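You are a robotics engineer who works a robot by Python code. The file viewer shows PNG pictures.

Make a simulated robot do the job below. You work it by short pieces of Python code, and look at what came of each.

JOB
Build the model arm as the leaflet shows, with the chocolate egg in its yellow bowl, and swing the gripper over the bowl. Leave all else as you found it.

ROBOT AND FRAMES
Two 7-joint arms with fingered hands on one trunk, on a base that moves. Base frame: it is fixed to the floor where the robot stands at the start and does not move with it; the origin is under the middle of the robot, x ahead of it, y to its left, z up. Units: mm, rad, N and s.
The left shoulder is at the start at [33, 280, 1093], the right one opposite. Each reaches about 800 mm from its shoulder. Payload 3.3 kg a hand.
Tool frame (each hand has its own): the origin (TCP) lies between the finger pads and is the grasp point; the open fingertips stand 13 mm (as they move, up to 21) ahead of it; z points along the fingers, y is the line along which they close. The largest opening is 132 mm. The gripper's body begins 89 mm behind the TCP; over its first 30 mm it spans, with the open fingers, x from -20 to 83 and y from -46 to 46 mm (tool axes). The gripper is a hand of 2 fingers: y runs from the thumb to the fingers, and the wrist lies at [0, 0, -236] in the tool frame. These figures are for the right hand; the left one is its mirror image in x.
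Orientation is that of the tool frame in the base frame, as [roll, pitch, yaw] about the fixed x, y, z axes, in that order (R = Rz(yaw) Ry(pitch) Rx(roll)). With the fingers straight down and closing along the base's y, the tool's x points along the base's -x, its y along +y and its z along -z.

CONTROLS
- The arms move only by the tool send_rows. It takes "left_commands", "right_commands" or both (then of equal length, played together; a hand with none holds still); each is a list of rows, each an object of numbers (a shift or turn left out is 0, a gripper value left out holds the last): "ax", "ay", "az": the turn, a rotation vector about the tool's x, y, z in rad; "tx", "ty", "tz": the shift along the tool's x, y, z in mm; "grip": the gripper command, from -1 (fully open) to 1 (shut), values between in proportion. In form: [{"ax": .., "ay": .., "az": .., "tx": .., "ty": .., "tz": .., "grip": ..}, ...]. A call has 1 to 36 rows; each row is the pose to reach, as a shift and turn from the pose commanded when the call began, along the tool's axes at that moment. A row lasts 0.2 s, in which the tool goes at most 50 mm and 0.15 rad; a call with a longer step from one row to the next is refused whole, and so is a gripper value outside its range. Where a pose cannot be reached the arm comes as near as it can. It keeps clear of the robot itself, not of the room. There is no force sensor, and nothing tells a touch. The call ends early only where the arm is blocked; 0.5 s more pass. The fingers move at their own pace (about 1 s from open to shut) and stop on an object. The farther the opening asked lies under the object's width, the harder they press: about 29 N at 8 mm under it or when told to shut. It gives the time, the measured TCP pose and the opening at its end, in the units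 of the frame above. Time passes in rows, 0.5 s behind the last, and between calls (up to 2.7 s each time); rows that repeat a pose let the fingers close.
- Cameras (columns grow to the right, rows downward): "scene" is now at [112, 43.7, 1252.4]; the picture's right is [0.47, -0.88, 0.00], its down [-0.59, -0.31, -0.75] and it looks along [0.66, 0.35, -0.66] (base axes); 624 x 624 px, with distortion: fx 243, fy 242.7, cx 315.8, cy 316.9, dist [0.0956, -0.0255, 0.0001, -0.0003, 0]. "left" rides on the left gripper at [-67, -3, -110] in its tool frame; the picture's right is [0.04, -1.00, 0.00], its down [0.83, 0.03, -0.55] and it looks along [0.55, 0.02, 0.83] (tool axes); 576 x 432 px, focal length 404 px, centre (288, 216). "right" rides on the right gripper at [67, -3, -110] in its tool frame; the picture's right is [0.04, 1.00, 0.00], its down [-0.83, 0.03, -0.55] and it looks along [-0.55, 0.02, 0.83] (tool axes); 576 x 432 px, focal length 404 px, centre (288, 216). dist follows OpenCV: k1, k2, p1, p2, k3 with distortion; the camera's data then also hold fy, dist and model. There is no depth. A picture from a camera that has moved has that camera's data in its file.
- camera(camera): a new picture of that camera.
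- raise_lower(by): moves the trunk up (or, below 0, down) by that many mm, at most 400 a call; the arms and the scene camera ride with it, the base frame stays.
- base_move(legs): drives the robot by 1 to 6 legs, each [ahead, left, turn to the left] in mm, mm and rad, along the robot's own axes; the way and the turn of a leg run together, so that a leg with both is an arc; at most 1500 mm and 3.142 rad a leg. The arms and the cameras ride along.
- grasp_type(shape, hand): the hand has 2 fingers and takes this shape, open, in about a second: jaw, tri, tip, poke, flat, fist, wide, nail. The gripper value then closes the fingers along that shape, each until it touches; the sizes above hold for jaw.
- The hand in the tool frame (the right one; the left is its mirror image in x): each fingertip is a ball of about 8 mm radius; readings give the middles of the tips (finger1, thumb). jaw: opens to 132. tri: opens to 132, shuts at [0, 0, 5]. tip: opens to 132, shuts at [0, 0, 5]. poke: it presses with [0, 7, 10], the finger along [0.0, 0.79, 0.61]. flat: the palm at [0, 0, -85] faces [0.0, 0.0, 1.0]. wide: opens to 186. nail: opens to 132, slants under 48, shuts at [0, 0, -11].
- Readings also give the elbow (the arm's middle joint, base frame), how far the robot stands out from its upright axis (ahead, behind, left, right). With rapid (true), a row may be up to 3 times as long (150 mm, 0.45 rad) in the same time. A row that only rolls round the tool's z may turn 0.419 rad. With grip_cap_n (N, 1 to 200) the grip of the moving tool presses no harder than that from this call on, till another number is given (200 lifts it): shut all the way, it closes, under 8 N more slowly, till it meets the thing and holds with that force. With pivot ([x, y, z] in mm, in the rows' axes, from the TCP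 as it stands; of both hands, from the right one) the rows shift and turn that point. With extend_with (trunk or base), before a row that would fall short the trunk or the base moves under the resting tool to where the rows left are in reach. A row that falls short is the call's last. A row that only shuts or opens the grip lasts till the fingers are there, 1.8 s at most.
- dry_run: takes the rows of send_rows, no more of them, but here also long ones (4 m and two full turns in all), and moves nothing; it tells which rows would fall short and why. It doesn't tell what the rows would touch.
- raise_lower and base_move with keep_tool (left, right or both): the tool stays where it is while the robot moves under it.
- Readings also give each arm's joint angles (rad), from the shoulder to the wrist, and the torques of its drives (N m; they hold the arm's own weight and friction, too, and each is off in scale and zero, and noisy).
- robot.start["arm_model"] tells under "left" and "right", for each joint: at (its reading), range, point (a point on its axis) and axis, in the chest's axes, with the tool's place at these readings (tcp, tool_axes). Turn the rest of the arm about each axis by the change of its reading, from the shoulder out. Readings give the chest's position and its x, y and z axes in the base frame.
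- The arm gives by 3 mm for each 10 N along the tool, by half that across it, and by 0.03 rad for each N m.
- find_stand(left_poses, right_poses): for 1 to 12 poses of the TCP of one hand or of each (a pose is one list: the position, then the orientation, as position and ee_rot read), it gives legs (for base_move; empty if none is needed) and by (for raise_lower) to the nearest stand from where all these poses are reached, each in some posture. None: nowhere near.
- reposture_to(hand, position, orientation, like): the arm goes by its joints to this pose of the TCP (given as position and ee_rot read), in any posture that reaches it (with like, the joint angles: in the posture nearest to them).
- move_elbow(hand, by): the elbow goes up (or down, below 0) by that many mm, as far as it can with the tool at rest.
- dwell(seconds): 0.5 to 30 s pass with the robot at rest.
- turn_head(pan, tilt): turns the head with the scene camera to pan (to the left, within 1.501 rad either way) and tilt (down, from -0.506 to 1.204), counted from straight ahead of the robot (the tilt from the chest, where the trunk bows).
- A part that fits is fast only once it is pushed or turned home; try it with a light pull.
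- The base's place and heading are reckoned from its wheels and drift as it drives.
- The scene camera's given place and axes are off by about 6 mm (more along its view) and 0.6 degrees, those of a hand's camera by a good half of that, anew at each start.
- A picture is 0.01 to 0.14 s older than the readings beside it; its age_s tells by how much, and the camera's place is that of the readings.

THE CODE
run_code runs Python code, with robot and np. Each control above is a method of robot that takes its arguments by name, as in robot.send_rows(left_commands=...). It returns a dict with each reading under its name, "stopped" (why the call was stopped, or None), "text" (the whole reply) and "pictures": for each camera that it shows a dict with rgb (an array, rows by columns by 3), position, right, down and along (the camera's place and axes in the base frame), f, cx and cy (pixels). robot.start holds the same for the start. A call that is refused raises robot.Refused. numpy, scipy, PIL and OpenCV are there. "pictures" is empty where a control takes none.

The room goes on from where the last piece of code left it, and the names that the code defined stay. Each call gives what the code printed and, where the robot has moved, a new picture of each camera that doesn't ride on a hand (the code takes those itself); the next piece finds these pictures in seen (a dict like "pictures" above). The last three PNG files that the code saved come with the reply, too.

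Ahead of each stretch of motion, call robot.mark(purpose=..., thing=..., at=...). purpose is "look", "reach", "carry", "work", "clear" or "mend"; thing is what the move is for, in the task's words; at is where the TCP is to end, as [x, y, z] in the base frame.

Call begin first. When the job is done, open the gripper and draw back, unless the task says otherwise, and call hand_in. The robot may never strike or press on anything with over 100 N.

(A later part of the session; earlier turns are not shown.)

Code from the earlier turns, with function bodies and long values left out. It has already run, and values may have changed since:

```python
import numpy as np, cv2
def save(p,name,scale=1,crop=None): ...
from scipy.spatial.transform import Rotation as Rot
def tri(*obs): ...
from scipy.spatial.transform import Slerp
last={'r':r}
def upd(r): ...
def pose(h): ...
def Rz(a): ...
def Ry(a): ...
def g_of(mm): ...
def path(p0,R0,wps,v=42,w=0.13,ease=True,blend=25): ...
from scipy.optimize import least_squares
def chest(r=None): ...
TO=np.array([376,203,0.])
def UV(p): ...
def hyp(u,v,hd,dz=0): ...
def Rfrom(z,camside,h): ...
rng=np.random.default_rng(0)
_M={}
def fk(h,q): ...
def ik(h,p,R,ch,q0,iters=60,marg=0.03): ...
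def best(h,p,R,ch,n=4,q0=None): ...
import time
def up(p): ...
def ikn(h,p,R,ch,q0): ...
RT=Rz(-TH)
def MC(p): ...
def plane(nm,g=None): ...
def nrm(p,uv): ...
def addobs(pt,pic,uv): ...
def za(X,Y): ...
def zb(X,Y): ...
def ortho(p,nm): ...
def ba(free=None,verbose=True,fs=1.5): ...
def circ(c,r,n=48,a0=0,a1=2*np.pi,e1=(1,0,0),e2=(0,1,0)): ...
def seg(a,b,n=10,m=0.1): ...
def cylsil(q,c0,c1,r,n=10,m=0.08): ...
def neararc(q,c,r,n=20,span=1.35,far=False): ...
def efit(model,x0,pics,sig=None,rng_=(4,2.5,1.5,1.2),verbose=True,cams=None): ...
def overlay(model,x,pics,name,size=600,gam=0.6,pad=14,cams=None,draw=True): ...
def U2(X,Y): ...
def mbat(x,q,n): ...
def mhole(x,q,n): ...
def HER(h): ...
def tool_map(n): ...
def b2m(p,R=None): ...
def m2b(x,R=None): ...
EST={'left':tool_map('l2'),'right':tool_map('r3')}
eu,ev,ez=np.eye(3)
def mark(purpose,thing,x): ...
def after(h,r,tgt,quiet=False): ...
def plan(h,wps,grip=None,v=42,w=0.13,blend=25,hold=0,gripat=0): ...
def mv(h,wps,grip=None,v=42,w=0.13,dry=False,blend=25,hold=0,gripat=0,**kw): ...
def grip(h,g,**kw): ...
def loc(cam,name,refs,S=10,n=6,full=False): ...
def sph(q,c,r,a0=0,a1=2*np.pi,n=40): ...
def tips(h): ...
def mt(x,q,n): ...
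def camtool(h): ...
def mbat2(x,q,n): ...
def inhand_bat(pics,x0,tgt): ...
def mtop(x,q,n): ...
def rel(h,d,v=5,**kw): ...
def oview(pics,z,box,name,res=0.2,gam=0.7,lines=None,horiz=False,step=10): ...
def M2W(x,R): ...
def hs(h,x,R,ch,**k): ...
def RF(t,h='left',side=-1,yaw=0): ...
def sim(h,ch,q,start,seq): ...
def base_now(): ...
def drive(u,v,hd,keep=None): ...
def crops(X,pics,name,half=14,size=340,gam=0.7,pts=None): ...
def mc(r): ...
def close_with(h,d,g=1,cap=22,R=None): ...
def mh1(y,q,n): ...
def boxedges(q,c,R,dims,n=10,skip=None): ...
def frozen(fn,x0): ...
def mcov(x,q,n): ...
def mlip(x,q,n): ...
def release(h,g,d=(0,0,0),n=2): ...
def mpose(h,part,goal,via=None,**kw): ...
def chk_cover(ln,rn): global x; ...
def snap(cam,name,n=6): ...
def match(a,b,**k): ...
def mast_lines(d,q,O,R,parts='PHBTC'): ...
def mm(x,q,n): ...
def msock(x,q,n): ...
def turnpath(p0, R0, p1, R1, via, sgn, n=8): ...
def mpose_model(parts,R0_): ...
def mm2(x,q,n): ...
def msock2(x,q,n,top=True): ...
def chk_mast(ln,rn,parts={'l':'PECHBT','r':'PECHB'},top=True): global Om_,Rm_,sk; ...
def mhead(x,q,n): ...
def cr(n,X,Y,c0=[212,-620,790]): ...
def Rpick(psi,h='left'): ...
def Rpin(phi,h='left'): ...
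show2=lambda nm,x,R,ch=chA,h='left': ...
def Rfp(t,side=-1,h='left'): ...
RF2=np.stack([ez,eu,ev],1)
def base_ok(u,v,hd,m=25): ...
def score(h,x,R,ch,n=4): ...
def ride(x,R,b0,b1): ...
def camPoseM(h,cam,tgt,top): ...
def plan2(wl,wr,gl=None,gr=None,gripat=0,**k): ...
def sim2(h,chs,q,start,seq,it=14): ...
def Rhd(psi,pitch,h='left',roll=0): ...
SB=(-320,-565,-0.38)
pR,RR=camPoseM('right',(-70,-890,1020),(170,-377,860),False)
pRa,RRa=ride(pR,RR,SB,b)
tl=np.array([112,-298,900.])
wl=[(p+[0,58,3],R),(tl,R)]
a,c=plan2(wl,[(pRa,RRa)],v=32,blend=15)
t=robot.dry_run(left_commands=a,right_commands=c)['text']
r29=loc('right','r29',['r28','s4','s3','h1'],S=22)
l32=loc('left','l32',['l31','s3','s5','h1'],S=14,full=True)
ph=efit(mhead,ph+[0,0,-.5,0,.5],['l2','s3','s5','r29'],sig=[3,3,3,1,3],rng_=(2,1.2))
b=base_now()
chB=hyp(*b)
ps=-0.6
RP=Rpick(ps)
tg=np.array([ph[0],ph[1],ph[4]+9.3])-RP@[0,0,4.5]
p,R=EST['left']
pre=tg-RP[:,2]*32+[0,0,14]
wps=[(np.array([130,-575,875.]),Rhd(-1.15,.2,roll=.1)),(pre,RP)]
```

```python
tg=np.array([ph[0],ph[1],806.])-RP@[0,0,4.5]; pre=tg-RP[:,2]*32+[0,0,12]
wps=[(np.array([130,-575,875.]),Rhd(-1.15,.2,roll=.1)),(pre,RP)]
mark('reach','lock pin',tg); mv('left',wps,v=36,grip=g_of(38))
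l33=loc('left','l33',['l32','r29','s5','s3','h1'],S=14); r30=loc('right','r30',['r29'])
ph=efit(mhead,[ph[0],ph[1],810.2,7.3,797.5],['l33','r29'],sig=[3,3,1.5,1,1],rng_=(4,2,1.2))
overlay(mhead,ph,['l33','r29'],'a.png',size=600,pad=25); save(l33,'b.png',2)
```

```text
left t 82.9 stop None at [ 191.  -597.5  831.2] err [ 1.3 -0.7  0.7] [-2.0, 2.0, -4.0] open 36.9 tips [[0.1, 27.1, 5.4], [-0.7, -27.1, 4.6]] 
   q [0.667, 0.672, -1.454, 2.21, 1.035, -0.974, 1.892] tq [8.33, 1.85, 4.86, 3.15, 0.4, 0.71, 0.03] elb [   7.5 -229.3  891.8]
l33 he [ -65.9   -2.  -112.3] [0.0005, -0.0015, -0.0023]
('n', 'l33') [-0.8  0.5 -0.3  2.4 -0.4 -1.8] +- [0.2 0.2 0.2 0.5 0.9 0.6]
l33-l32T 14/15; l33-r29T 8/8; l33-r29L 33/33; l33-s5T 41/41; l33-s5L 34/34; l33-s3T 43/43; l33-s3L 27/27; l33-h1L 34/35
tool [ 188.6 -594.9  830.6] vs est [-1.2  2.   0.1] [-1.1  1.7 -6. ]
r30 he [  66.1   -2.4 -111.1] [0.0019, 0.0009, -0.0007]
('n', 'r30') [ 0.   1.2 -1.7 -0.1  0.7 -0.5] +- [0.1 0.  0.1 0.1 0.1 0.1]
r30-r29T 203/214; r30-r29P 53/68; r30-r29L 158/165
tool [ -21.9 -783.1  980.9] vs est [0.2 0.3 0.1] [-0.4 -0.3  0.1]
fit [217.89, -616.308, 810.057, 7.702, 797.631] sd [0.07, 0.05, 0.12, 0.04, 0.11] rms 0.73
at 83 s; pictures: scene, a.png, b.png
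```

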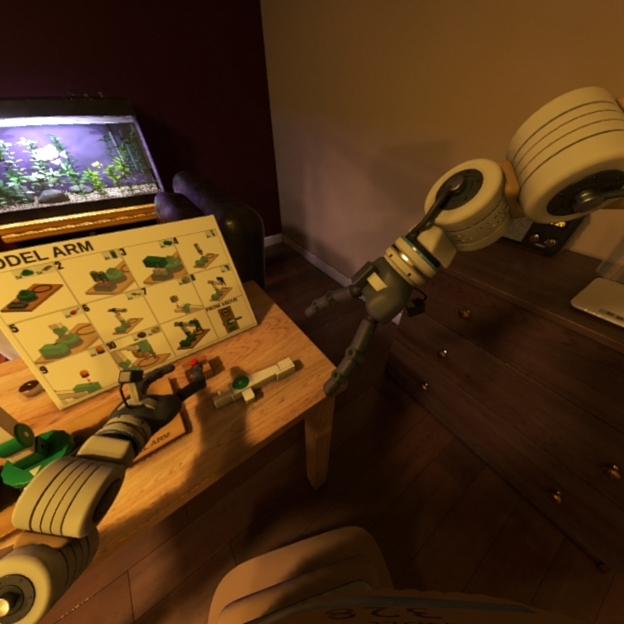

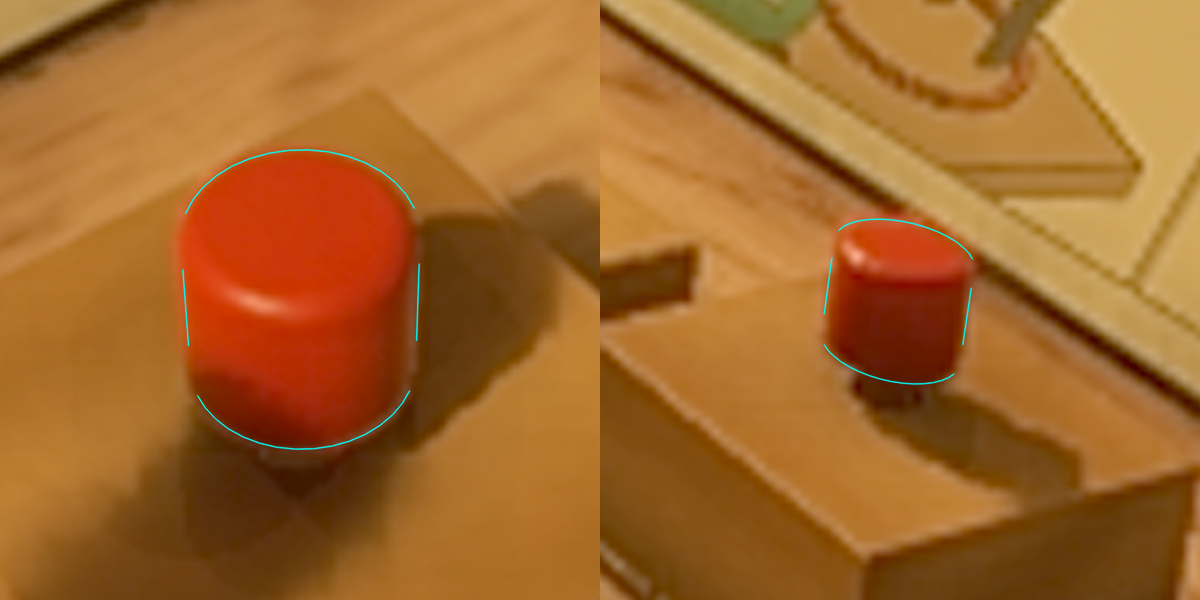

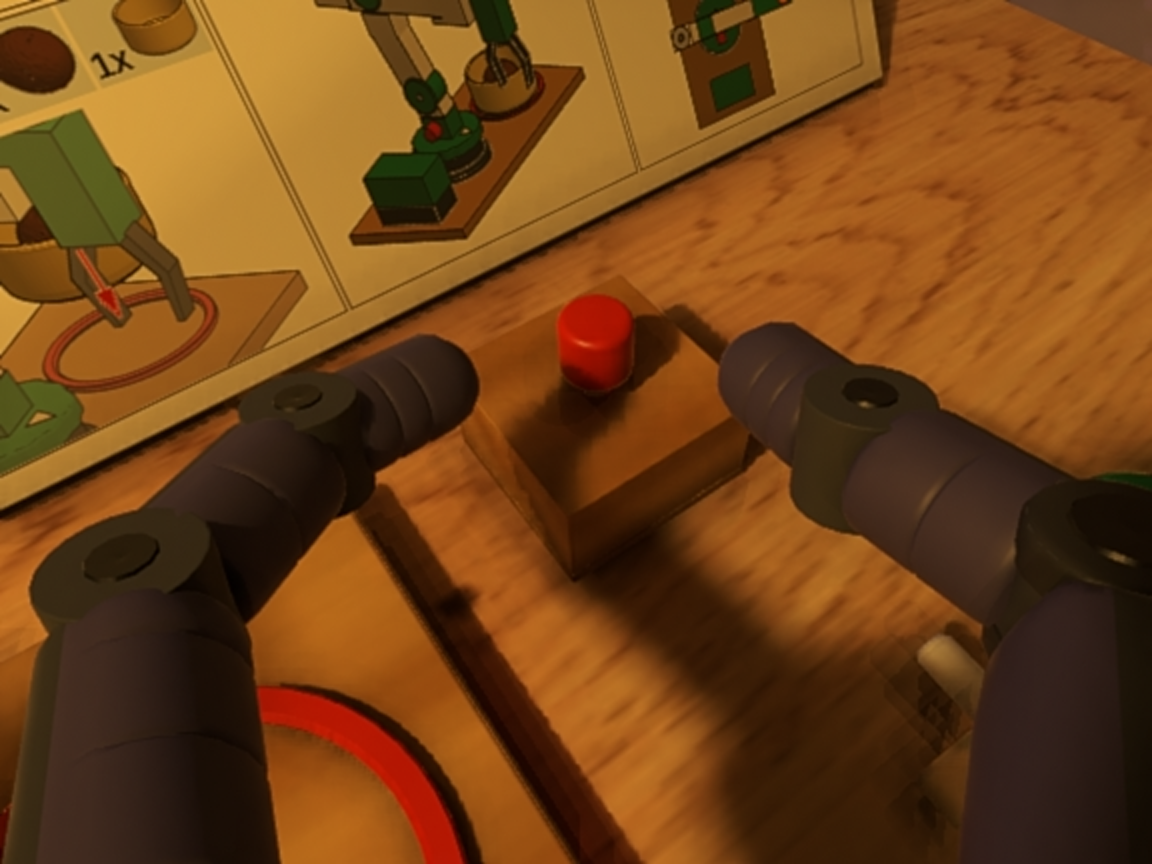

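```python
tg=np.array([ph[0],ph[1],805.])-RP@[0,0,4.3]
mv('left',[(tg,RP)],v=14,grip=g_of(30))
l34=loc('left','l34',['l33','s5','h1']); r31=loc('right','r31',['r29'])
p,R=EST['left']; print('tips mid - head',np.mean(tips('left'),0)-[ph[0],ph[1],805],'tool frame',R.T@(np.array([ph[0],ph[1],805])-p))
x=efit(mhead,ph,['l34'],sig=[2,2,.2,.01,.2],rng_=(3,2,1.2)); print(x-ph)
tp=tips('left')
overlay(lambda _,q,n:mhead(ph,q,n)+[sph(q,t,8.5) for t in tp],None,['l34','r31'],'a.png',size=700,pad=15)
```

```text
left t 84.6 stop None at [ 216.8 -614.2  807.7] err [ 2.2 -0.2  1.2] [-1.0, 2.0, 7.0] open 30.1 tips [[-0.3, 21.9, 5.0], [-0.2, -22.7, 5.1]] 
   q [0.723, 0.648, -1.452, 2.026, 0.824, -0.93, 2.149] tq [9.95, 1.05, 4.96, 3.31, 0.77, 0.58, -0.07] elb [  20.1 -238.8  898.8]
l34 he [ -65.9   -4.  -109.5] [0.0034, -0.0025, -0.0014]
('n', 'l34') [-0.4  1.8  0.5  2.   0.5  0.2] +- [0.2 0.1 0.1 0.5 0.9 0.6]
l34-l33T 35/36; l34-l33L 21/21; l34-s5T 22/22; l34-s5L 22/22; l34-h1L 22/23
tool [ 215.8 -613.5  807. ] vs est [1.3 0.5 0.5] [-1.5  1.4  3.9]
r31 he [  66.1   -2.4 -111.1] [0.0018, 0.0006, -0.0003]
('n', 'r31') [-0.1  1.2 -1.6 -0.2  0.8 -0.6] +- [0.1 0.1 0.1 0.1 0.1 0.1]
r31-r29T 116/135; r31-r29P 23/25; r31-r29L 159/167
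tool [ -21.9 -783.3  980.9] vs est [ 0.  -0.2  0.1] [ 0.4  0.3 -0.2]
tips mid - head [ 1.7 -0.3  0.5] tool frame [ 0.8 -1.1  3.8]
fit [217.843, -616.012, 810.133, 7.706, 797.693] sd [0.1, 0.08, 0.13, 0.01, 0.17] rms 0.94
[-0.   0.3  0.1  0.   0.1]
at 85 s; pictures: scene, a.png
```

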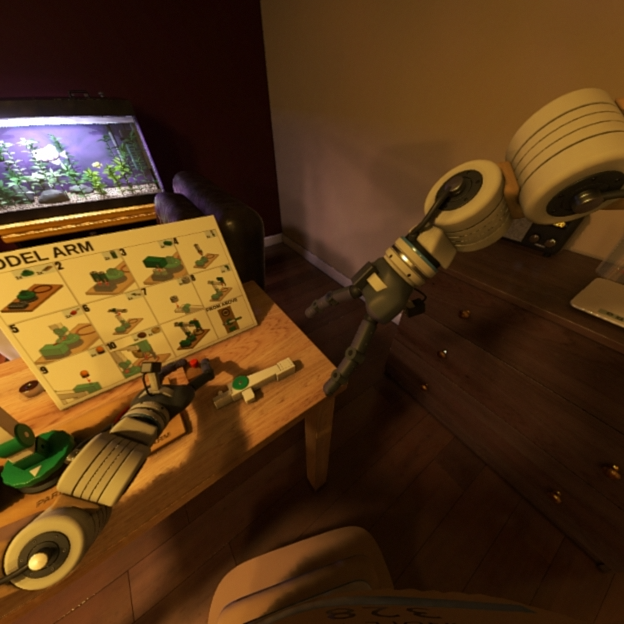

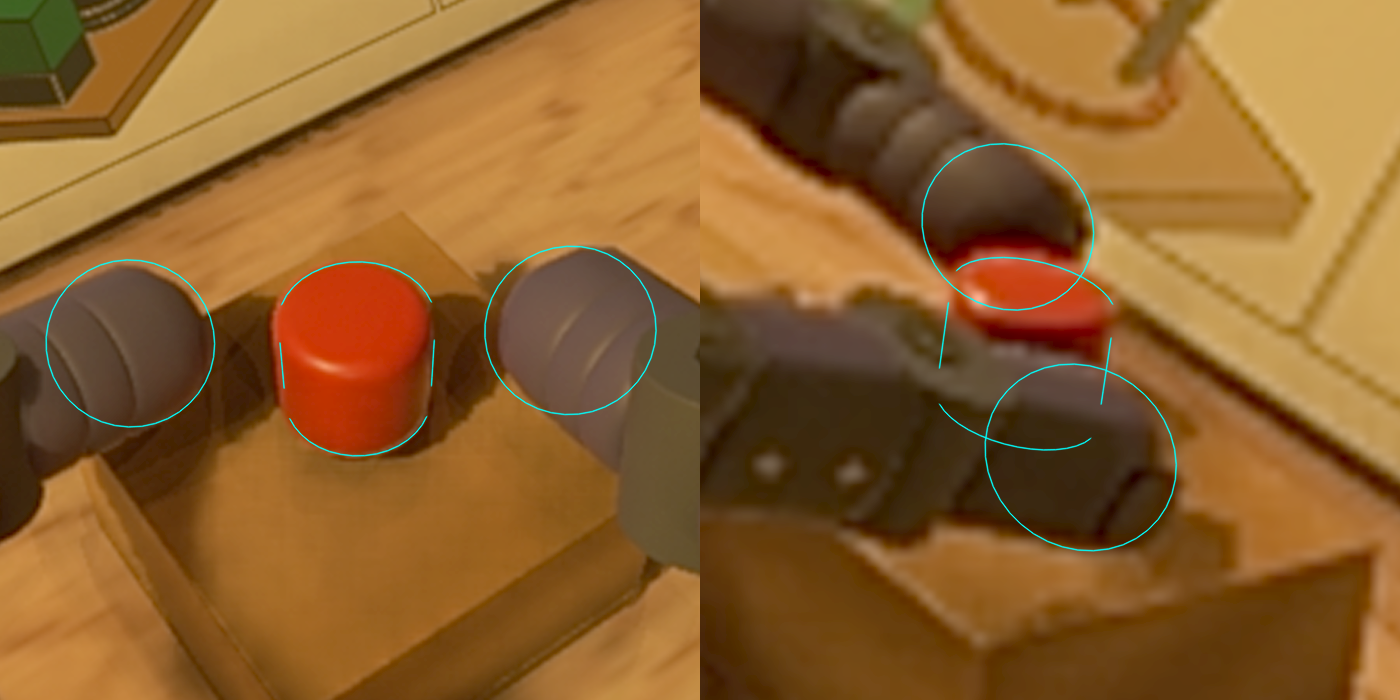

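```python
p,R=EST['left']
close_with('left',R@[0.5,-0.8,-0.4],cap=22)
l35=snap('left','l35')
mark('carry','lock pin',[168,-325,830])
rel('left',[0,0,46],v=12)
l36=loc('left','l36',['l33','s5','h1','r29']); r32=loc('right','r32',['r29'])
p,R=EST['left']
overlay(lambda _,q,n:[seg(p+[0,0,10],p+[0,0,-45])],None,['l36','r32'],'a.png',size=750,pad=30,draw=False)
```

```text
left t 86.2 stop None at [ 214.6 -615.5  807.5] err [-0.3 -1.6  0.8] [0.0, 0.0, 3.0] open 13.8 tips [[-0.5, 13.8, 4.2], [-0.3, -12.0, 4.8]] 
   q [0.717, 0.646, -1.456, 2.032, 0.84, -0.932, 2.135] tq [9.49, 1.4, 4.76, 3.45, 0.67, 0.69, -0.03] elb [  16.8 -239.   892.6]
l35 he [ -66.5   -0.9 -110.3] [0.0004, -0.001, -0.0]
left t 87.6 stop None at [ 214.4 -615.4  851.2] err [-0.5 -1.6 -1.5] [0.0, 0.0, 3.0] open 13.8 tips [[-0.5, 13.8, 4.2], [-0.3, -12.0, 4.8]] 
   q [0.787, 0.663, -1.419, 2.15, 0.834, -1.07, 2.093] tq [9.58, 1.73, 4.96, 3.08, 0.47, 0.76, 0.04] elb [  30.3 -238.9  909.5]
l36 he [ -67.1   -2.  -110.5] [0.0012, -0.0013, -0.0011]
('n', 'l36') [-1.   1.4 -0.   1.9  0.1 -0.1] +- [0.2 0.1 0.1 0.4 0.7 0.4]
l36-l33T 37/37; l36-l33L 27/29; l36-s5T 28/29; l36-s5L 46/46; l36-h1L 44/44; l36-r29L 25/25
tool [ 213.6 -613.   851.4] vs est [-1.4  0.9 -1.3] [1.4 0.  1.7]
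r32 he [  66.1   -2.5 -111. ] [0.0017, 0.0006, -0.0004]
('n', 'r32') [ 0.   1.1 -1.6 -0.   0.8 -0.4] +- [0.1 0.1 0.1 0.1 0.1 0.1]
r32-r29T 106/119; r32-r29P 69/78; r32-r29L 132/137
tool [ -21.8 -783.3  980.8] vs est [ 0.1 -0.  -0.1] [0.2 0.1 0.3]
at 88 s; pictures: scene, a.png
```

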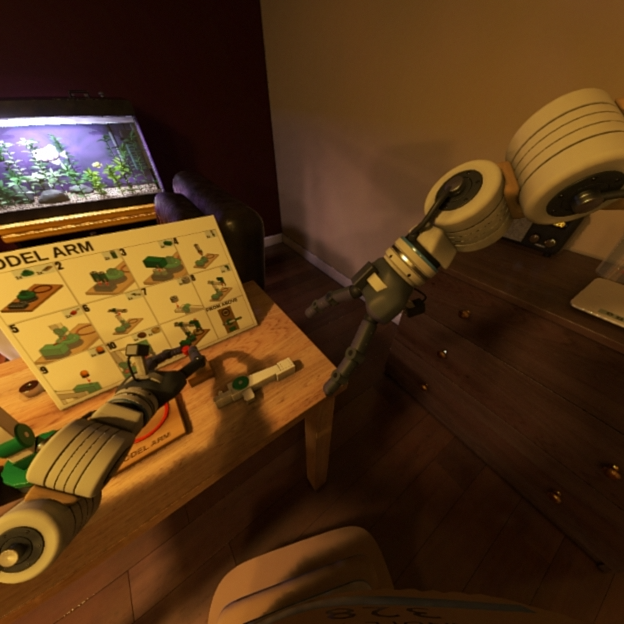

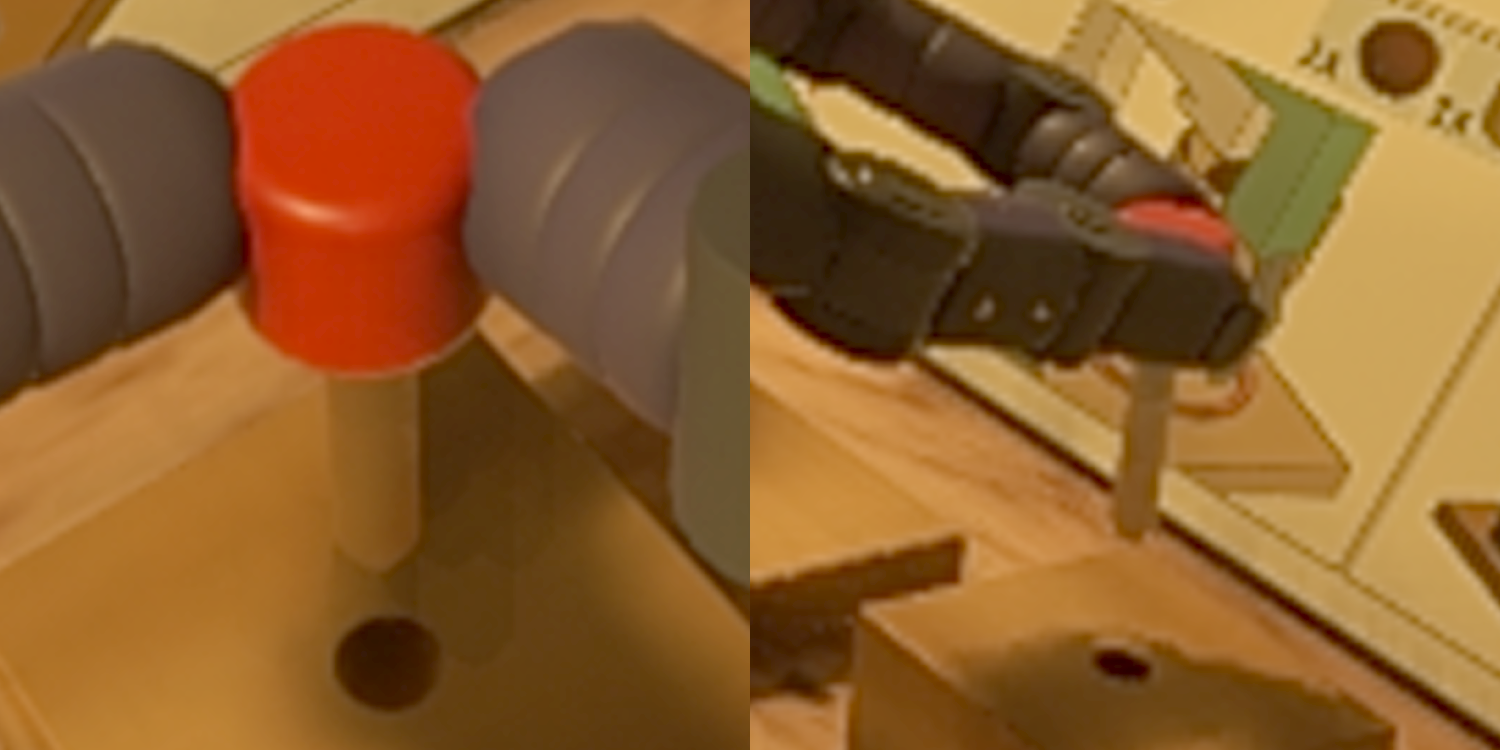

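```python
def frame(ax):
    ax=np.array(ax,float); ax/=np.linalg.norm(ax); a=np.eye(3)[np.argmin(np.abs(ax))]; e1=np.cross(a,ax); e1/=np.linalg.norm(e1); return e1,np.cross(ax,e1),ax
def arc3(q,c,ax,r,far,span=1.1,n=14,ref=None):
    e1,e2,ax=frame(ax); d=q['position']-c; d=d-ax*(d@ax); d/=np.linalg.norm(d)
    if far: d=-d
    return circ(c,r,n,-span,span,d,np.cross(ax,d))
def pin_lines(q,c,ax,L,rs,own=True,s0=8):
    """c: centre of head's underside; ax: towards the tip"""
    ax=ax/np.linalg.norm(ax); out=cylsil(q,c+ax*s0,c+ax*(L-3.5),rs,n=12,m=.02)
    out.append(arc3(q,c+ax*(L-1.2),ax,2.3,False,span=.9,n=8))
    if own: out+=[arc3(q,c-ax*1.2,ax,7.7,False,span=1.0),arc3(q,c-ax*13.7,ax,7.7,True,span=1.0)]
    return out
def mpin(x,q,n): return pin_lines(q,np.array(x[:3]),np.array([x[3],x[4],-1.]),x[5],x[6],own=n[0]=='l')
c0=p+R@[0,0,4.3]+[0,0,-8.8]
xp=efit(mpin,np.r_[c0,0,0,29,3.1],['l36','r32'],sig=[2,2,2,.05,.05,3,.5],rng_=(4,2,1.2))
overlay(mpin,xp,['l36','r32'],'a.png',size=650,pad=12)
axp=np.array([xp[3],xp[4],-1.]); axp/=np.linalg.norm(axp)
PIN=(R.T@(xp[:3]-p),R.T@axp); print(PIN[0],np.round(PIN[1],3).tolist(),np.degrees(np.arccos(PIN[1][2])))
```

```text
fit [216.898, -614.657, 841.078, 0.004, -0.01, 31.221, 2.854] sd [0.13, 0.09, 0.24, 0.01, 0.0, 0.33, 0.03] rms 0.59
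[8.4 0.5 7. ] [0.936, -0.005, 0.352] 69.40798795204608
at 88 s; pictures: a.png
```

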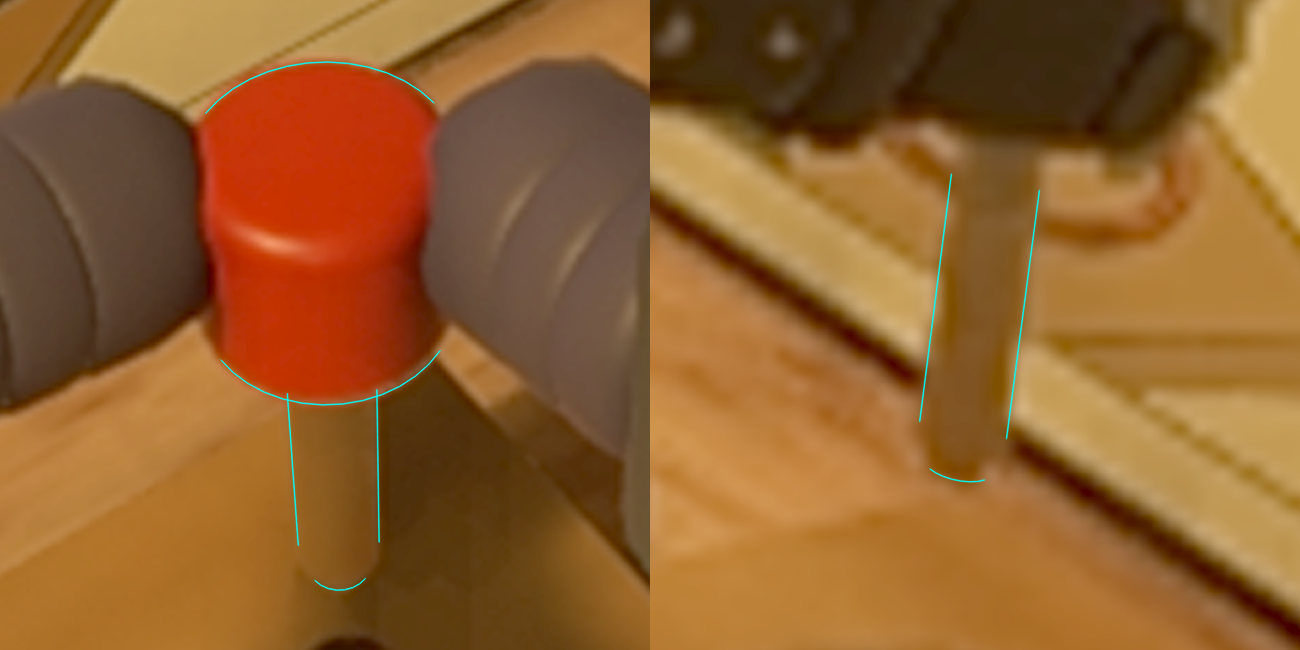

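```python
def fkm(h,q,ch):
    x,R,pts,_=fk(h,q); c,C=ch; A=RT@C; o=RT@(c-TO)
    return o+A@x,A@R,o+pts@A.T
def spheres(h,q,ch,held=None):
    x,R,pts=fkm(h,q,ch); s=-1 if h=='left' else 1
    S=[(*(pts[1]*(1-t)+pts[3]*t),68) for t in (.5,.75,1)]+[(*(pts[3]*(1-t)+pts[4]*t),60) for t in (.33,.66,1)]+[(*pts[5],55)]
    loc_=[(0,0,-190,44),(0,0,-150,42),(0,24,-110,27),(0,-24,-110,27),(s*70,0,-114,24),(s*45,0,-135,20),(0,50,-50,15),(0,-50,-50,15),(0,35,-20,13),(0,-35,-20,13),(0,18,4,10),(0,-18,4,10)]+(held or [])
    return np.array(S+[(*(x+R@np.array(a[:3],float)),a[3]) for a in loc_])
OBST={'mast':[(168+0.19*z,-377,837+z,20) for z in range(0,100,15)]+[(187,-377,932,22)],'turn':[(168,-377,790,42)],'cover':[(167+d,-288,812,25) for d in (-18,0,18)]}
def clear(S,other=None):
    O=np.array([a for k in OBST for a in OBST[k]],float)
    if other is not None: O=np.vstack([O,other])
    d=(np.linalg.norm(S[:,None,:3]-O[None,:,:3],axis=2)-S[:,None,3]-O[None,:,3]).min(1)
    # leaflet slab and table
    a=np.clip((S[:,0]-284)*np.sin(.524)+(S[:,2]-762)*np.cos(.524),0,305); vv=np.clip(S[:,1],-812,-379)
    dl=np.linalg.norm(S[:,:3]-np.c_[284+a*np.sin(.524),vv,762+a*np.cos(.524)],axis=1)-S[:,3]
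    dt=np.linalg.norm(np.c_[np.maximum(-S[:,0],0),np.maximum(S[:,1],0),np.maximum(S[:,2]-762,0)],axis=1)-S[:,3]
    return np.minimum(d,np.minimum(dl,dt))
def body(ch):
    c,C=ch; return np.array([(*UV(c+C@np.array(a[:3],float)),a[3]) for a in [(0,0,0,125),(0,0,-150,125),(30,0,170,105),(0,-110,0,100)]])
def jplan(h,q0,q1,ch,held=None,marg=40,N=7,init=None,other=None):
    lo,hi=_M[h][-2:]; q0=np.array(q0);q1=np.array(q1); oth=body(ch) if other is None else np.vstack([body(ch),other])
    X0=np.linspace(q0,q1,N+2)[1:-1] if init is None else init
    def f(x):
        Q=np.vstack([q0,x.reshape(N,7),q1]); r=[np.diff(Q,2,axis=0).ravel()*12,np.diff(Q,axis=0).ravel()*4]
        P=[]
        for q in np.vstack([Q[1:-1],(Q[1:]+Q[:-1])/2]):
            r.append(np.maximum(marg-clear(spheres(h,q,ch,held),oth),0)/4)
        P=np.array([fkm(h,q,ch)[0] for q in Q]); r.append(np.diff(P,axis=0).ravel()/40)
        r.append(20*np.maximum(0.25-np.minimum(Q[1:-1]-lo,hi-Q[1:-1]),0).ravel()); r.append(20*np.maximum(Q[1:-1,1]-1.3,0))
        return np.concatenate(r)
    o=least_squares(f,X0.ravel(),max_nfev=25); Q=np.vstack([q0,o.x.reshape(N,7),q1]); out=[]
    for q in Q:
        x,R,pts=fkm(h,q,ch); print(np.round(q,2).tolist(),x.round().tolist(),np.round(R[:,2],2).tolist(),'elb',pts[3].round().tolist(),'clr',round(clear(spheres(h,q,ch,held),oth).min())); out.append((x,R))
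    return out[1:],Q
def pin_tool(tip,tilt=0,phi=0,yaw=0.004):
    """tool pose with the pin's tip at tip, pointing -v, dipped by tilt"""
    d=Rz(yaw)@np.array([0,-np.cos(tilt),-np.sin(tilt)]); dn=Ry(-phi)@(-ez); a=PIN[1]; b_=ez-a*(a@ez); b_/=np.linalg.norm(b_)
    dn=dn-d*(d@dn); dn/=np.linalg.norm(dn)
    R=np.stack([d,dn,np.cross(d,dn)],1)@np.stack([a,b_,np.cross(a,b_)],1).T
    return np.array(tip,float)-R@(PIN[0]+a*31.2),R
HOLE=np.array([167.75,-376.85+13.7,837.2-11.3])
for phi in (-0.15,0,0.15,0.3):
    pp,Rp_=pin_tool(HOLE+[0,3,0],.14,phi); print(phi,hs('left',pp,Rp_,chB)); pp,Rp_=pin_tool(HOLE+[0,-31,0],0,phi); print('   ',hs('left',pp,Rp_,chB))
```

```text
-0.15 (0, 0.19, [2.25, 1.11, -2.3, 1.7, -1.28, 0.49, -0.6], [35.0, -143.0, 1162.0])
    (0, 0.26, [2.12, 1.17, -2.15, 1.7, -1.21, 0.5, -0.59], [34.0, -134.0, 1141.0])
0 (0, 0.19, [2.29, 1.24, -2.24, 1.89, -1.28, 0.3, -0.54], [15.0, -117.0, 1149.0])
    (0, 0.26, [2.09, 1.3, -2.03, 1.89, -1.21, 0.3, -0.54], [13.0, -110.0, 1126.0])
0.15 (0, 0.18, [2.27, 1.36, -2.15, 2.07, -1.29, 0.11, -0.51], [-4.0, -97.0, 1130.0])
    (0, 0.27, [1.98, 1.41, -1.86, 2.07, -1.2, 0.12, -0.52], [-7.0, -92.0, 1109.0])
0.3 (0, 0.17, [2.14, 1.47, -1.97, 2.23, -1.3, -0.06, -0.5], [-22.0, -81.0, 1109.0])
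    (0, 0.29, [1.65, 1.5, -1.53, 2.22, -1.17, -0.06, -0.52], [-27.0, -78.0, 1094.0])
at 88 s; pictures: none, as the robot has not moved
```

```python
PHI=-0.1
pa,Ra=pin_tool(HOLE+[0,28,70],.14,PHI); pb,Rb=pin_tool(HOLE+[0,7,20],.14,PHI)
e,m,q1,el=best('left',*M2W(pa,Ra),chB); print(pa,pb,np.round(q1,2),-m)
rh=spheres('right',last['r']['right_joint angles'],chB)
t0=time.time()
wp,Q=jplan('left',last['r']['left_joint angles'],q1,chB,held=[(25,0,13,12)],marg=35,other=rh); print(time.time()-t0)
wp[-1]=(pa,Ra); wps=wp+[(pb,Rb)]
mv('left',wps,dry=True,v=36,w=.13,blend=12)
```

```text
[ 168.5 -294.5  905.2] [ 168.5 -315.5  855.2] [ 2.6  1.1 -2.4  1.7 -1.4  0.6 -0.7] 0.030000000000000027
[0.79, 0.66, -1.42, 2.15, 0.83, -1.07, 2.09] [210.0, -621.0, 854.0] [0.77, -0.53, -0.34] elb [32.0, -244.0, 910.0] clr 52
[1.07, 0.8, -1.57, 2.15, 0.52, -1.01, 1.71] [232.0, -627.0, 892.0] [0.75, -0.6, -0.27] elb [64.0, -223.0, 971.0] clr 54
[1.36, 0.9, -1.71, 2.14, 0.21, -0.91, 1.32] [255.0, -617.0, 922.0] [0.73, -0.63, -0.26] elb [77.0, -204.0, 1032.0] clr 34
[1.65, 0.98, -1.83, 2.09, -0.09, -0.77, 0.95] [288.0, -590.0, 945.0] [0.72, -0.62, -0.31] elb [75.0, -186.0, 1086.0] clr 47
[1.93, 1.03, -1.95, 2.02, -0.39, -0.58, 0.59] [320.0, -548.0, 967.0] [0.72, -0.57, -0.4] elb [64.0, -172.0, 1132.0] clr 48
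[2.18, 1.05, -2.05, 1.93, -0.67, -0.35, 0.25] [340.0, -487.0, 980.0] [0.7, -0.46, -0.55] elb [47.0, -161.0, 1167.0] clr 34
[2.38, 1.07, -2.17, 1.82, -0.94, -0.09, -0.08] [335.0, -403.0, 967.0] [0.6, -0.31, -0.73] elb [30.0, -148.0, 1188.0] clr 37
[2.51, 1.1, -2.3, 1.71, -1.2, 0.2, -0.39] [284.0, -324.0, 937.0] [0.36, -0.2, -0.91] elb [15.0, -136.0, 1195.0] clr 33
[2.56, 1.12, -2.42, 1.69, -1.44, 0.58, -0.69] [169.0, -295.0, 905.0] [-0.09, -0.22, -0.97] elb [10.0, -131.0, 1195.0] clr 24
10.884734392166138
Traceback (most recent call last):
  File "code84", line 9, in <module>
    mv('left',wps,dry=True,v=36,w=.13,blend=12)
    ~~^^^^^^^^^^^^^^^^^^^^^^^^^^^^^^^^^^^^^^^^^
  File "code31", line 32, in mv
    r=robot.dry_run(**{h+'_commands':rows}); print(len(rows),r['text'].split('\n')[0]); return 'every row is in reach' in r['text']
Refused: the rows must be a list of 1 to 36 entries
at 88 s; pictures: none, as the robot has not moved
```

```python
def chkpath(h,ch,wps,held=None,other=None,q=None,start=None,every=3,opt=True,**k):
    q=np.array(last['r'][h+'_joint angles']) if q is None else q; st_=start or EST[h]; lo,hi=_M[h][-2:]
    oth=body(ch) if other is None else np.vstack([body(ch),other]); pts=path(st_[0],st_[1],wps,**k); print(len(pts),'rows')
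    for i,a in enumerate(pts):
        if opt: q,e,el=ik(h,*M2W(a[0],a[1]),ch,q,iters=10)
        q,e,el=ikn(h,*M2W(a[0],a[1]),ch,q); c=clear(spheres(h,q,ch,held),oth)
        if i%every==0 or i==len(pts)-1 or e>1: print(i,f'e {e:.0f} m {np.minimum(q-lo,hi-q).min():.2f}',np.round(q,2).tolist(),a[0].round().tolist(),'elb',UV(el).round().tolist(),'clr',round(c.min()),c.argmin())
    return q
def slerpw(R0,R1,t): return Slerp([0,1],Rot.from_matrix([R0,R1]))(t).as_matrix()
PHI=0.0
pb,Rb=pin_tool(HOLE+[0,7,18],.12,PHI); p,R=EST['left']; print(Rot.from_matrix(R.T@Rb).magnitude())
wps=[(np.array([185,-545,885.]),slerpw(R,Rb,.3)),(np.array([105,-450,880.]),slerpw(R,Rb,.62)),(np.array([92,-365,875.]),slerpw(R,Rb,.82)),(np.array([135,-305,872.]),slerpw(R,Rb,.95)),(pb,Rb)]
chkpath('left',chB,wps,held=[(25,0,13,12)],other=rh,v=34,w=.13,blend=15,every=2)
mv('left',wps,dry=True,v=34,blend=15)
```

```text
2.4249780431035153
20 rows
0 e 0 m 0.33 [0.75, 0.66, -1.39, 2.18, 0.93, -1.12, 2.03] [211.0, -607.0, 854.0] elb [26.0, -243.0, 904.0] clr 52 19
2 e 0 m 0.03 [0.28, -0.17, -0.56, 2.27, 1.44, -1.09, 0.6] [201.0, -583.0, 866.0] elb [-128.0, -417.0, 819.0] clr 61 1
3 e 92 m 0.02 [0.34, -0.38, -0.29, 2.33, 1.45, -0.97, 0.06] [196.0, -571.0, 872.0] elb [-136.0, -470.0, 842.0] clr 27 1
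4 e 261 m 0.02 [0.45, -0.38, -0.41, 2.46, 1.45, -0.52, -0.28] [191.0, -559.0, 878.0] elb [-112.0, -483.0, 856.0] clr 33 1
5 e 290 m 0.02 [0.48, -0.38, -0.49, 2.47, 1.45, -0.33, -0.27] [185.0, -546.0, 884.0] elb [-108.0, -487.0, 859.0] clr 34 1
6 e 310 m 0.02 [0.46, -0.38, -0.6, 2.49, 1.45, -0.16, -0.21] [173.0, -531.0, 884.0] elb [-115.0, -487.0, 857.0] clr 30 1
7 e 321 m 0.02 [0.43, -0.38, -0.69, 2.49, 1.45, -0.01, -0.12] [160.0, -515.0, 883.0] elb [-125.0, -485.0, 853.0] clr 25 1
8 e 336 m 0.02 [0.4, -0.38, -0.77, 2.49, 1.45, 0.13, -0.05] [147.0, -500.0, 883.0] elb [-131.0, -483.0, 851.0] clr 19 3
9 e 349 m 0.02 [0.39, -0.38, -0.83, 2.49, 1.45, 0.25, 0.02] [134.0, -484.0, 882.0] elb [-136.0, -483.0, 849.0] clr 10 5
10 e 360 m 0.02 [0.37, -0.38, -0.87, 2.49, 1.45, 0.34, 0.08] [120.0, -468.0, 881.0] elb [-140.0, -481.0, 848.0] clr 4 5
11 e 368 m 0.02 [0.36, -0.38, -0.89, 2.49, 1.45, 0.41, 0.13] [107.0, -452.0, 880.0] elb [-146.0, -480.0, 846.0] clr -1 5
12 e 373 m 0.02 [0.34, -0.38, -0.9, 2.49, 1.45, 0.44, 0.18] [102.0, -431.0, 879.0] elb [-152.0, -477.0, 844.0] clr -1 5
13 e 367 m 0.02 [0.23, -0.38, -0.97, 2.49, 1.45, 0.47, 0.31] [99.0, -408.0, 878.0] elb [-179.0, -468.0, 836.0] clr -21 4
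14 e 458 m 0.02 [0.35, -0.38, -1.1, 2.49, 1.45, 0.99, 0.75] [95.0, -385.0, 876.0] elb [-131.0, -488.0, 854.0] clr -33 5
15 e 449 m 0.02 [0.98, -0.38, -0.35, 2.38, 1.45, 0.67, -0.01] [95.0, -362.0, 875.0] elb [-37.0, -514.0, 922.0] clr 72 0
16 e 0 m 0.03 [2.11, -0.32, 1.7, 2.37, 1.44, 0.2, -0.29] [111.0, -338.0, 874.0] elb [28.0, -484.0, 1218.0] clr 13 14
18 e 0 m 0.42 [2.35, 0.02, 2.13, 2.02, 1.01, 0.4, 0.01] [154.0, -311.0, 861.0] elb [41.0, -385.0, 1272.0] clr 11 19
19 e 0 m 0.38 [2.33, 0.07, 2.18, 1.92, 1.0, 0.43, 0.11] [168.0, -315.0, 852.0] elb [49.0, -374.0, 1264.0] clr 3 19
20 left hand would fall short: row 9, 10, 11, 12, 13, 14, 15, 16, 17, 18, 19, 20 (row 9: joint 4, 5, 6, 7 at its end (1 is at the shoulder); short by 20.0 mm and 0.122 rad; another posture of the arm reaches the last pose; with extend_with the robot looks for a place from which the rows are in reach)
at 88 s; pictures: scene
```

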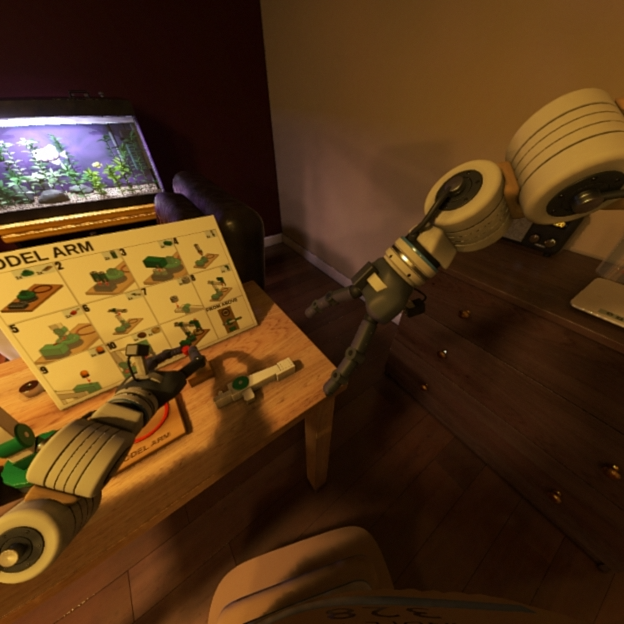

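```python
def jplan(h,q0,q1,ch,held=None,marg=40,N=7,init=None,other=None,wl=14,q2max=1.35,jm=.22,nfev=30):
    lo,hi=_M[h][-2:]; q0=np.array(q0);q1=np.array(q1); oth=body(ch) if other is None else np.vstack([body(ch),other])
    X0=np.linspace(q0,q1,N+2)[1:-1] if init is None else np.array(init); N=len(X0)
    c0=clear(spheres(h,q0,ch,held),oth); c1=clear(spheres(h,q1,ch,held),oth)
    def f(x):
        Q=np.vstack([q0,x.reshape(N,7),q1]); r=[np.diff(Q,2,axis=0).ravel()*6,np.diff(Q,axis=0).ravel()*4]
        Qs=np.zeros((2*N+3,7)); Qs[::2]=Q; Qs[1::2]=(Q[1:]+Q[:-1])/2
        for i in range(1,2*N+2):
            mg=np.minimum(marg,np.minimum(c0+8*i,c1+8*(2*N+2-i)))
            r.append(np.maximum(mg-clear(spheres(h,Qs[i],ch,held),oth),0)/3)
        P=np.array([fkm(h,q,ch)[0] for q in Q]); r.append(np.diff(P,axis=0).ravel()/wl); r.append(np.diff(P,2,axis=0).ravel()/wl)
        r.append(40*np.maximum(jm-np.minimum(Q[1:-1]-lo,hi-Q[1:-1]),0).ravel()); r.append(30*np.maximum(Q[1:-1,1]-q2max,0))
        return np.concatenate(r)
    o=least_squares(f,X0.ravel(),max_nfev=nfev); Q=np.vstack([q0,o.x.reshape(N,7),q1]); out=[]
    for q in Q:
        x,R,pts=fkm(h,q,ch); c=clear(spheres(h,q,ch,held),oth); print(np.round(q,2).tolist(),x.round().tolist(),np.round(R[:,2],2).tolist(),'elb',pts[3].round().tolist(),'clr',round(c.min()),c.argmin()); out.append((x,R))
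    print('cost',o.cost)
    return out[1:],Q
pa,Ra=pin_tool(HOLE+[-8,14,34],.06,0)
e,m,q1,el=best('left',*M2W(pa,Ra),chB); print(pa,np.round(q1,2),-m)
q0=np.array(last['r']['left_joint angles'])
via=[ikn('left',*M2W(np.array(x,float),Rv),chB,g)[0] for x,Rv,g in [((170,-570,880),Rfrom([.3,-.45,-.84],[.8,.2,.3],'left'),[1.7,.7,-1.9,2,-.6,-.2,.8]),((95,-420,875),Rfrom([-.05,-.3,-.95],[.4,.9,0],'left'),[2,1.1,-2,2.1,-1.1,.2,0])]]
print(np.round(via,2))
Kq=np.array([q0,via[0],via[1],q1]); init=np.array([[np.interp(t,[0,.45,.78,1],Kq[:,j]) for j in range(7)] for t in np.linspace(0,1,9)[1:-1]])
wp,Q=jplan('left',q0,q1,chB,held=[(25,0,13,12)],marg=28,other=rh,init=init)
wp[-1]=(pa,Ra); wps=wp+[(pb,Rb)]
mv('left',wps,dry=True,v=36,w=.14,blend=10)
```

```text
[ 160.1 -307.9  866. ] [ 2.5  1.3 -2.3  1.9 -1.4  0.4 -0.6] 0.11751436040209251
[[ 2.2  0.7 -2.1  2.1 -0.8 -0.1 -1.3]
 [ 2.2  1.1 -1.9  2.2 -1.2  0.3 -0.5]]
[0.79, 0.66, -1.42, 2.15, 0.83, -1.07, 2.09] [210.0, -621.0, 854.0] [0.77, -0.53, -0.34] elb [32.0, -244.0, 910.0] clr 52 19
[1.05, 1.04, -1.66, 2.26, 0.36, -0.74, 1.92] [185.0, -590.0, 852.0] [0.61, -0.72, -0.35] elb [40.0, -161.0, 995.0] clr 56 19
[1.4, 1.26, -1.82, 2.3, -0.08, -0.4, 1.74] [158.0, -554.0, 851.0] [0.39, -0.79, -0.48] elb [23.0, -119.0, 1058.0] clr 41 8
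[1.75, 1.35, -1.95, 2.3, -0.47, -0.1, 1.53] [130.0, -515.0, 852.0] [0.2, -0.75, -0.64] elb [7.0, -102.0, 1092.0] clr 28 8
[2.06, 1.36, -2.06, 2.28, -0.79, 0.15, 1.27] [105.0, -471.0, 855.0] [0.04, -0.63, -0.78] elb [1.0, -99.0, 1115.0] clr 32 8
[2.29, 1.35, -2.18, 2.24, -1.01, 0.34, 0.9] [89.0, -424.0, 860.0] [-0.07, -0.5, -0.86] elb [-4.0, -97.0, 1131.0] clr 28 14
[2.45, 1.35, -2.29, 2.16, -1.18, 0.47, 0.42] [87.0, -379.0, 863.0] [-0.14, -0.42, -0.9] elb [-10.0, -94.0, 1140.0] clr 31 16
[2.52, 1.34, -2.35, 2.05, -1.3, 0.5, -0.14] [106.0, -343.0, 866.0] [-0.13, -0.36, -0.92] elb [-11.0, -94.0, 1146.0] clr 27 19
[2.49, 1.33, -2.32, 1.9, -1.35, 0.39, -0.61] [160.0, -308.0, 866.0] [0.0, -0.29, -0.96] elb [-8.0, -97.0, 1148.0] clr 12 19
cost 91.71823236412479
30 left hand would fall short: row 24 (row 24: joint 4 at its end (1 is at the shoulder); short by 8.0 mm and 3.613 rad; another posture of the arm reaches the last pose; with extend_with the robot looks for a place from which the rows are in reach)
at 88 s; pictures: scene
```

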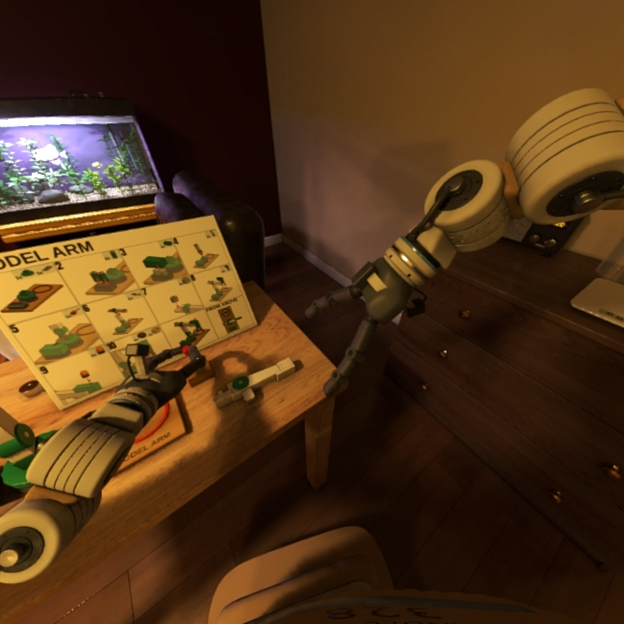

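```python
def allsol(h,x,R,ch,n=14):
    lo,hi=_M[h][-2:]; out=[]
    for k in range(n):
        qs=np.array([1.0,0.6,-0.9,1.6,-0.2,-0.4,0])+rng.normal(size=7)*np.array([.6,.3,.8,.3,.5,.8,1.5])
        q,e,el=ik(h,*M2W(np.array(x,float),R),ch,qs,iters=50)
        if e<1.5 and q[1]<1.57 and q[2]<1.2: out.append((round(float(np.minimum(q-lo,hi-q).min()),2),np.round(q,2).tolist(),UV(el).round().tolist()))
    out.sort(reverse=True); res=[]
    for o in out:
        if all(np.abs(np.array(o[1])-r_[1]).max()>0.6 for r_ in res): res.append(o)
    return res[:3]
for dz in (0,120,200):
    ch=hyp(*b,dz); print('dz',dz)
    for nm,(x,R) in dict(pin=pin_tool(HOLE+[0,3,0],.12,0),pinphi=pin_tool(HOLE+[0,3,0],.12,.25),fpick=((116,-719,779),Rfp(-.35)),fins=((147,-377,975),RF2@Rfp(-.35))).items():
        print(' ',nm,allsol('left',x,R,ch,10))
```

```text
dz 0
  pin [(0.19, [2.28, 1.26, -2.22, 1.89, -1.28, 0.3, -0.56], [12.0, -114.0, 1145.0])]
  pinphi [(0.17, [2.15, 1.45, -1.98, 2.17, -1.29, 0.0, -0.52], [-20.0, -83.0, 1111.0])]
  fpick [(0.24, [1.95, 0.06, -2.25, 1.5, -0.58, 0.24, -2.77], [78.0, -438.0, 1165.0]), (0.06, [0.66, -0.31, -0.4, 1.51, 0.58, -1.95, 0.38], [-58.0, -485.0, 880.0])]
  fins [(0.47, [1.25, 1.41, -1.41, 1.4, -0.5, 1.54, 0.84], [-10.0, -90.0, 1068.0])]
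dz 120
  pin [(0.41, [1.6, 1.26, -1.87, 1.76, -1.06, 0.08, -0.69], [26.0, -120.0, 1199.0])]
  pinphi [(0.49, [1.36, 1.42, -1.67, 2.02, -0.9, -0.24, -0.74], [-11.0, -90.0, 1189.0]), (0.44, [0.78, 1.4, -1.0, 2.01, -1.02, -0.27, -0.78], [-19.0, -87.0, 1166.0])]
  fpick [(0.29, [1.12, 0.1, -1.21, 1.05, -1.18, -0.44, 2.63], [58.0, -422.0, 1076.0]), (0.21, [0.7, -0.19, -0.15, 1.04, -1.21, -1.33, 1.84], [-28.0, -453.0, 998.0]), (0.14, [1.65, -0.03, -2.39, 1.27, -0.43, 0.15, -2.86], [76.0, -462.0, 1196.0])]
  fins [(0.38, [1.04, 1.2, -1.56, 1.11, -0.32, 1.63, 0.67], [18.0, -125.0, 1138.0]), (0.37, [0.84, 1.19, -1.44, 1.1, 0.36, 1.63, 1.26], [6.0, -122.0, 1119.0])]
dz 200
  pin [(0.56, [1.21, 1.17, -1.68, 1.57, -0.9, 0.01, -0.82], [33.0, -137.0, 1232.0]), (0.08, [0.32, 0.03, 0.57, 1.64, 0.36, -1.93, 2.62], [-84.0, -339.0, 1017.0]), (0.03, [0.56, -0.12, 1.17, 1.58, -0.87, -1.98, -2.97], [-48.0, -389.0, 1040.0])]
  pinphi [(0.68, [1.08, 1.3, -1.67, 1.83, -0.62, -0.29, -0.9], [3.0, -106.0, 1235.0])]
  fpick [(0.4, [0.98, -0.0, -1.19, 0.71, -0.94, -0.42, 2.28], [27.0, -442.0, 1124.0]), (0.31, [0.72, -0.09, -0.49, 0.78, -0.84, -0.95, 1.67], [-16.0, -437.0, 1079.0]), (0.03, [1.42, -0.13, -2.54, 0.96, -0.3, 0.21, -2.89], [51.0, -481.0, 1208.0])]
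  fins [(0.22, [0.83, 0.95, -1.52, 0.7, -0.0, 1.79, 0.8], [26.0, -173.0, 1153.0])]
at 88 s; pictures: none, as the robot has not moved
```

```python
def lift(by,keep=None):
    kw={'keep_tool':keep} if keep else {}
    r=upd(robot.raise_lower(by=by,**kw))
    for h in ('left','right'):
        x,R=b2m(*pose(h)); print(h,x,'moved',x-EST[h][0],r[h+'_joint angles']); EST[h]=(x,R)
    print('stopped',r['stopped'],r['chest position'],r['chest axes'],r['trunk travel left (down, up)']); return r
def chnow():
    c,C=chest(); x,R=b2m(c,C); return M2W(x,R)
mark('carry','lock pin',pb)
lift(120,keep='right')
l37=loc('left','l37',['l36','s5','h1','r29']); r33=loc('right','r33',['r29','r32'])
chB=chnow(); rh=spheres('right',last['r']['right_joint angles'],chB)
pa,Ra=pin_tool(HOLE+[-4,16,42],.08,0.05); pb,Rb=pin_tool(HOLE+[0,7,18],.12,0.05)
q1,e,el=ik('left',*M2W(pa,Ra),chB,[1.6,1.26,-1.87,1.76,-1.06,.08,-.69]); print(pa,np.round(q1,2),e)
q0=np.array(last['r']['left_joint angles'])
via=[ikn('left',*M2W(np.array(x,float),Rv),chB,g)[0] for x,Rv,g in [((170,-550,940),Rfrom([.3,-.65,-.64],[.6,-.2,.6],'left'),[1.5,1.0,-1.8,2.2,-.3,-.3,1.5]),((100,-420,910),Rfrom([.05,-.45,-.9],[.8,.5,0],'left'),[1.8,1.1,-2,2.1,-.9,.2,0.5])]]
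Kq=np.array([q0,via[0],via[1],q1]); init=np.array([[np.interp(t,[0,.35,.7,1],Kq[:,j]) for j in range(7)] for t in np.linspace(0,1,9)[1:-1]])
wp,Q=jplan('left',q0,q1,chB,held=[(25,0,13,12)],marg=30,other=rh,init=init,q2max=1.25,jm=.3)
wp[-1]=(pa,Ra); wps=wp+[(pb,Rb)]
mv('left',wps,dry=True,v=36,w=.14,blend=10)
```

```text
left [ 213.8 -616.8  971.4] moved [  0.2  -3.8 120. ] [0.201, 0.272, -0.602, 2.129, 0.38, -0.977, 1.691]
right [ -22.6 -784.6  980.6] moved [-0.8 -1.3 -0.2] [1.976, 0.723, -2.122, 2.107, -0.469, 0.197, -0.08]
stopped None [134.4, -406.6, 1211.8] [[0.9643, -0.2637, -0.024], [0.2638, 0.9646, 0.0006], [0.023, -0.0069, 0.9997]] [-494.0, 267.0]
l37 he [ -67.8   -1.6 -110.2] [0.0026, 0.0, -0.0009]
('n', 'l37') [-1.5  1.2 -1.8  1.2  0.1  0.4] +- [0.2 0.1 0.1 0.3 0.6 0.4]
l37-l36T 12/15; l37-l36L 6/7; l37-s5T 31/31; l37-s5L 98/98; l37-h1L 84/90; l37-r29T 13/16; l37-r29L 21/21
tool [ 212.9 -614.5  970.2] vs est [-0.8  2.2 -1.2] [ 0.9  1.  -2. ]
r33 he [  66.4   -2.3 -110.3] [0.0028, 0.0029, 0.0018]
('n', 'r33') [ 1.1  0.8 -1.6  1.5 -1.3  0.9] +- [0.1 0.  0.1 0.1 0.1 0.1]
r33-r29T 200/299; r33-r29P 53/73; r33-r29L 140/155; r33-r32T 101/119; r33-r32P 75/92; r33-r32L 111/117
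tool [ -21.9 -783.3  979.7] vs est [ 0.8  1.3 -0.9] [-0.3 -1.3 -1.7]
[ 163.9 -306.   874.9] [ 1.7  1.3 -1.9  1.8 -1.1  0.1 -0.7] 2.8421709430404007e-13
[0.2, 0.27, -0.6, 2.13, 0.38, -0.98, 1.69] [212.0, -616.0, 973.0] [0.78, -0.53, -0.34] elb [-100.0, -288.0, 937.0] clr 122 0
[0.32, 0.8, -0.77, 2.19, 0.01, -0.78, 1.55] [190.0, -583.0, 950.0] [0.66, -0.66, -0.37] elb [-43.0, -169.0, 1011.0] clr 97 8
[0.56, 1.11, -0.94, 2.22, -0.35, -0.54, 1.41] [165.0, -545.0, 928.0] [0.46, -0.71, -0.53] elb [-13.0, -121.0, 1093.0] clr 69 8
[0.86, 1.23, -1.13, 2.22, -0.67, -0.32, 1.23] [137.0, -502.0, 909.0] [0.28, -0.65, -0.7] elb [-2.0, -109.0, 1143.0] clr 49 10
[1.16, 1.26, -1.34, 2.21, -0.93, -0.16, 1.0] [110.0, -456.0, 894.0] [0.13, -0.52, -0.85] elb [7.0, -109.0, 1172.0] clr 32 14
[1.4, 1.26, -1.56, 2.18, -1.1, -0.04, 0.66] [92.0, -410.0, 882.0] [0.01, -0.37, -0.93] elb [14.0, -113.0, 1192.0] clr 31 14
[1.58, 1.26, -1.76, 2.1, -1.17, 0.05, 0.2] [91.0, -366.0, 874.0] [-0.06, -0.26, -0.96] elb [15.0, -113.0, 1207.0] clr 32 16
[1.68, 1.29, -1.88, 1.99, -1.19, 0.09, -0.3] [112.0, -329.0, 870.0] [-0.06, -0.22, -0.97] elb [9.0, -107.0, 1214.0] clr 28 19
[1.67, 1.34, -1.86, 1.83, -1.11, 0.11, -0.71] [164.0, -306.0, 875.0] [0.05, -0.28, -0.96] elb [-3.0, -96.0, 1213.0] clr 12 19
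cost 87.57197711591694
31 left hand would fall short: row 24, 25, 26, 27, 28, 29, 30, 31 (row 24: joint 4 at its end (1 is at the shoulder); short by 6.0 mm and 2.461 rad; another posture of the arm reaches the last pose; with extend_with the robot looks for a place from which the rows are in reach)
at 90 s; pictures: scene
```

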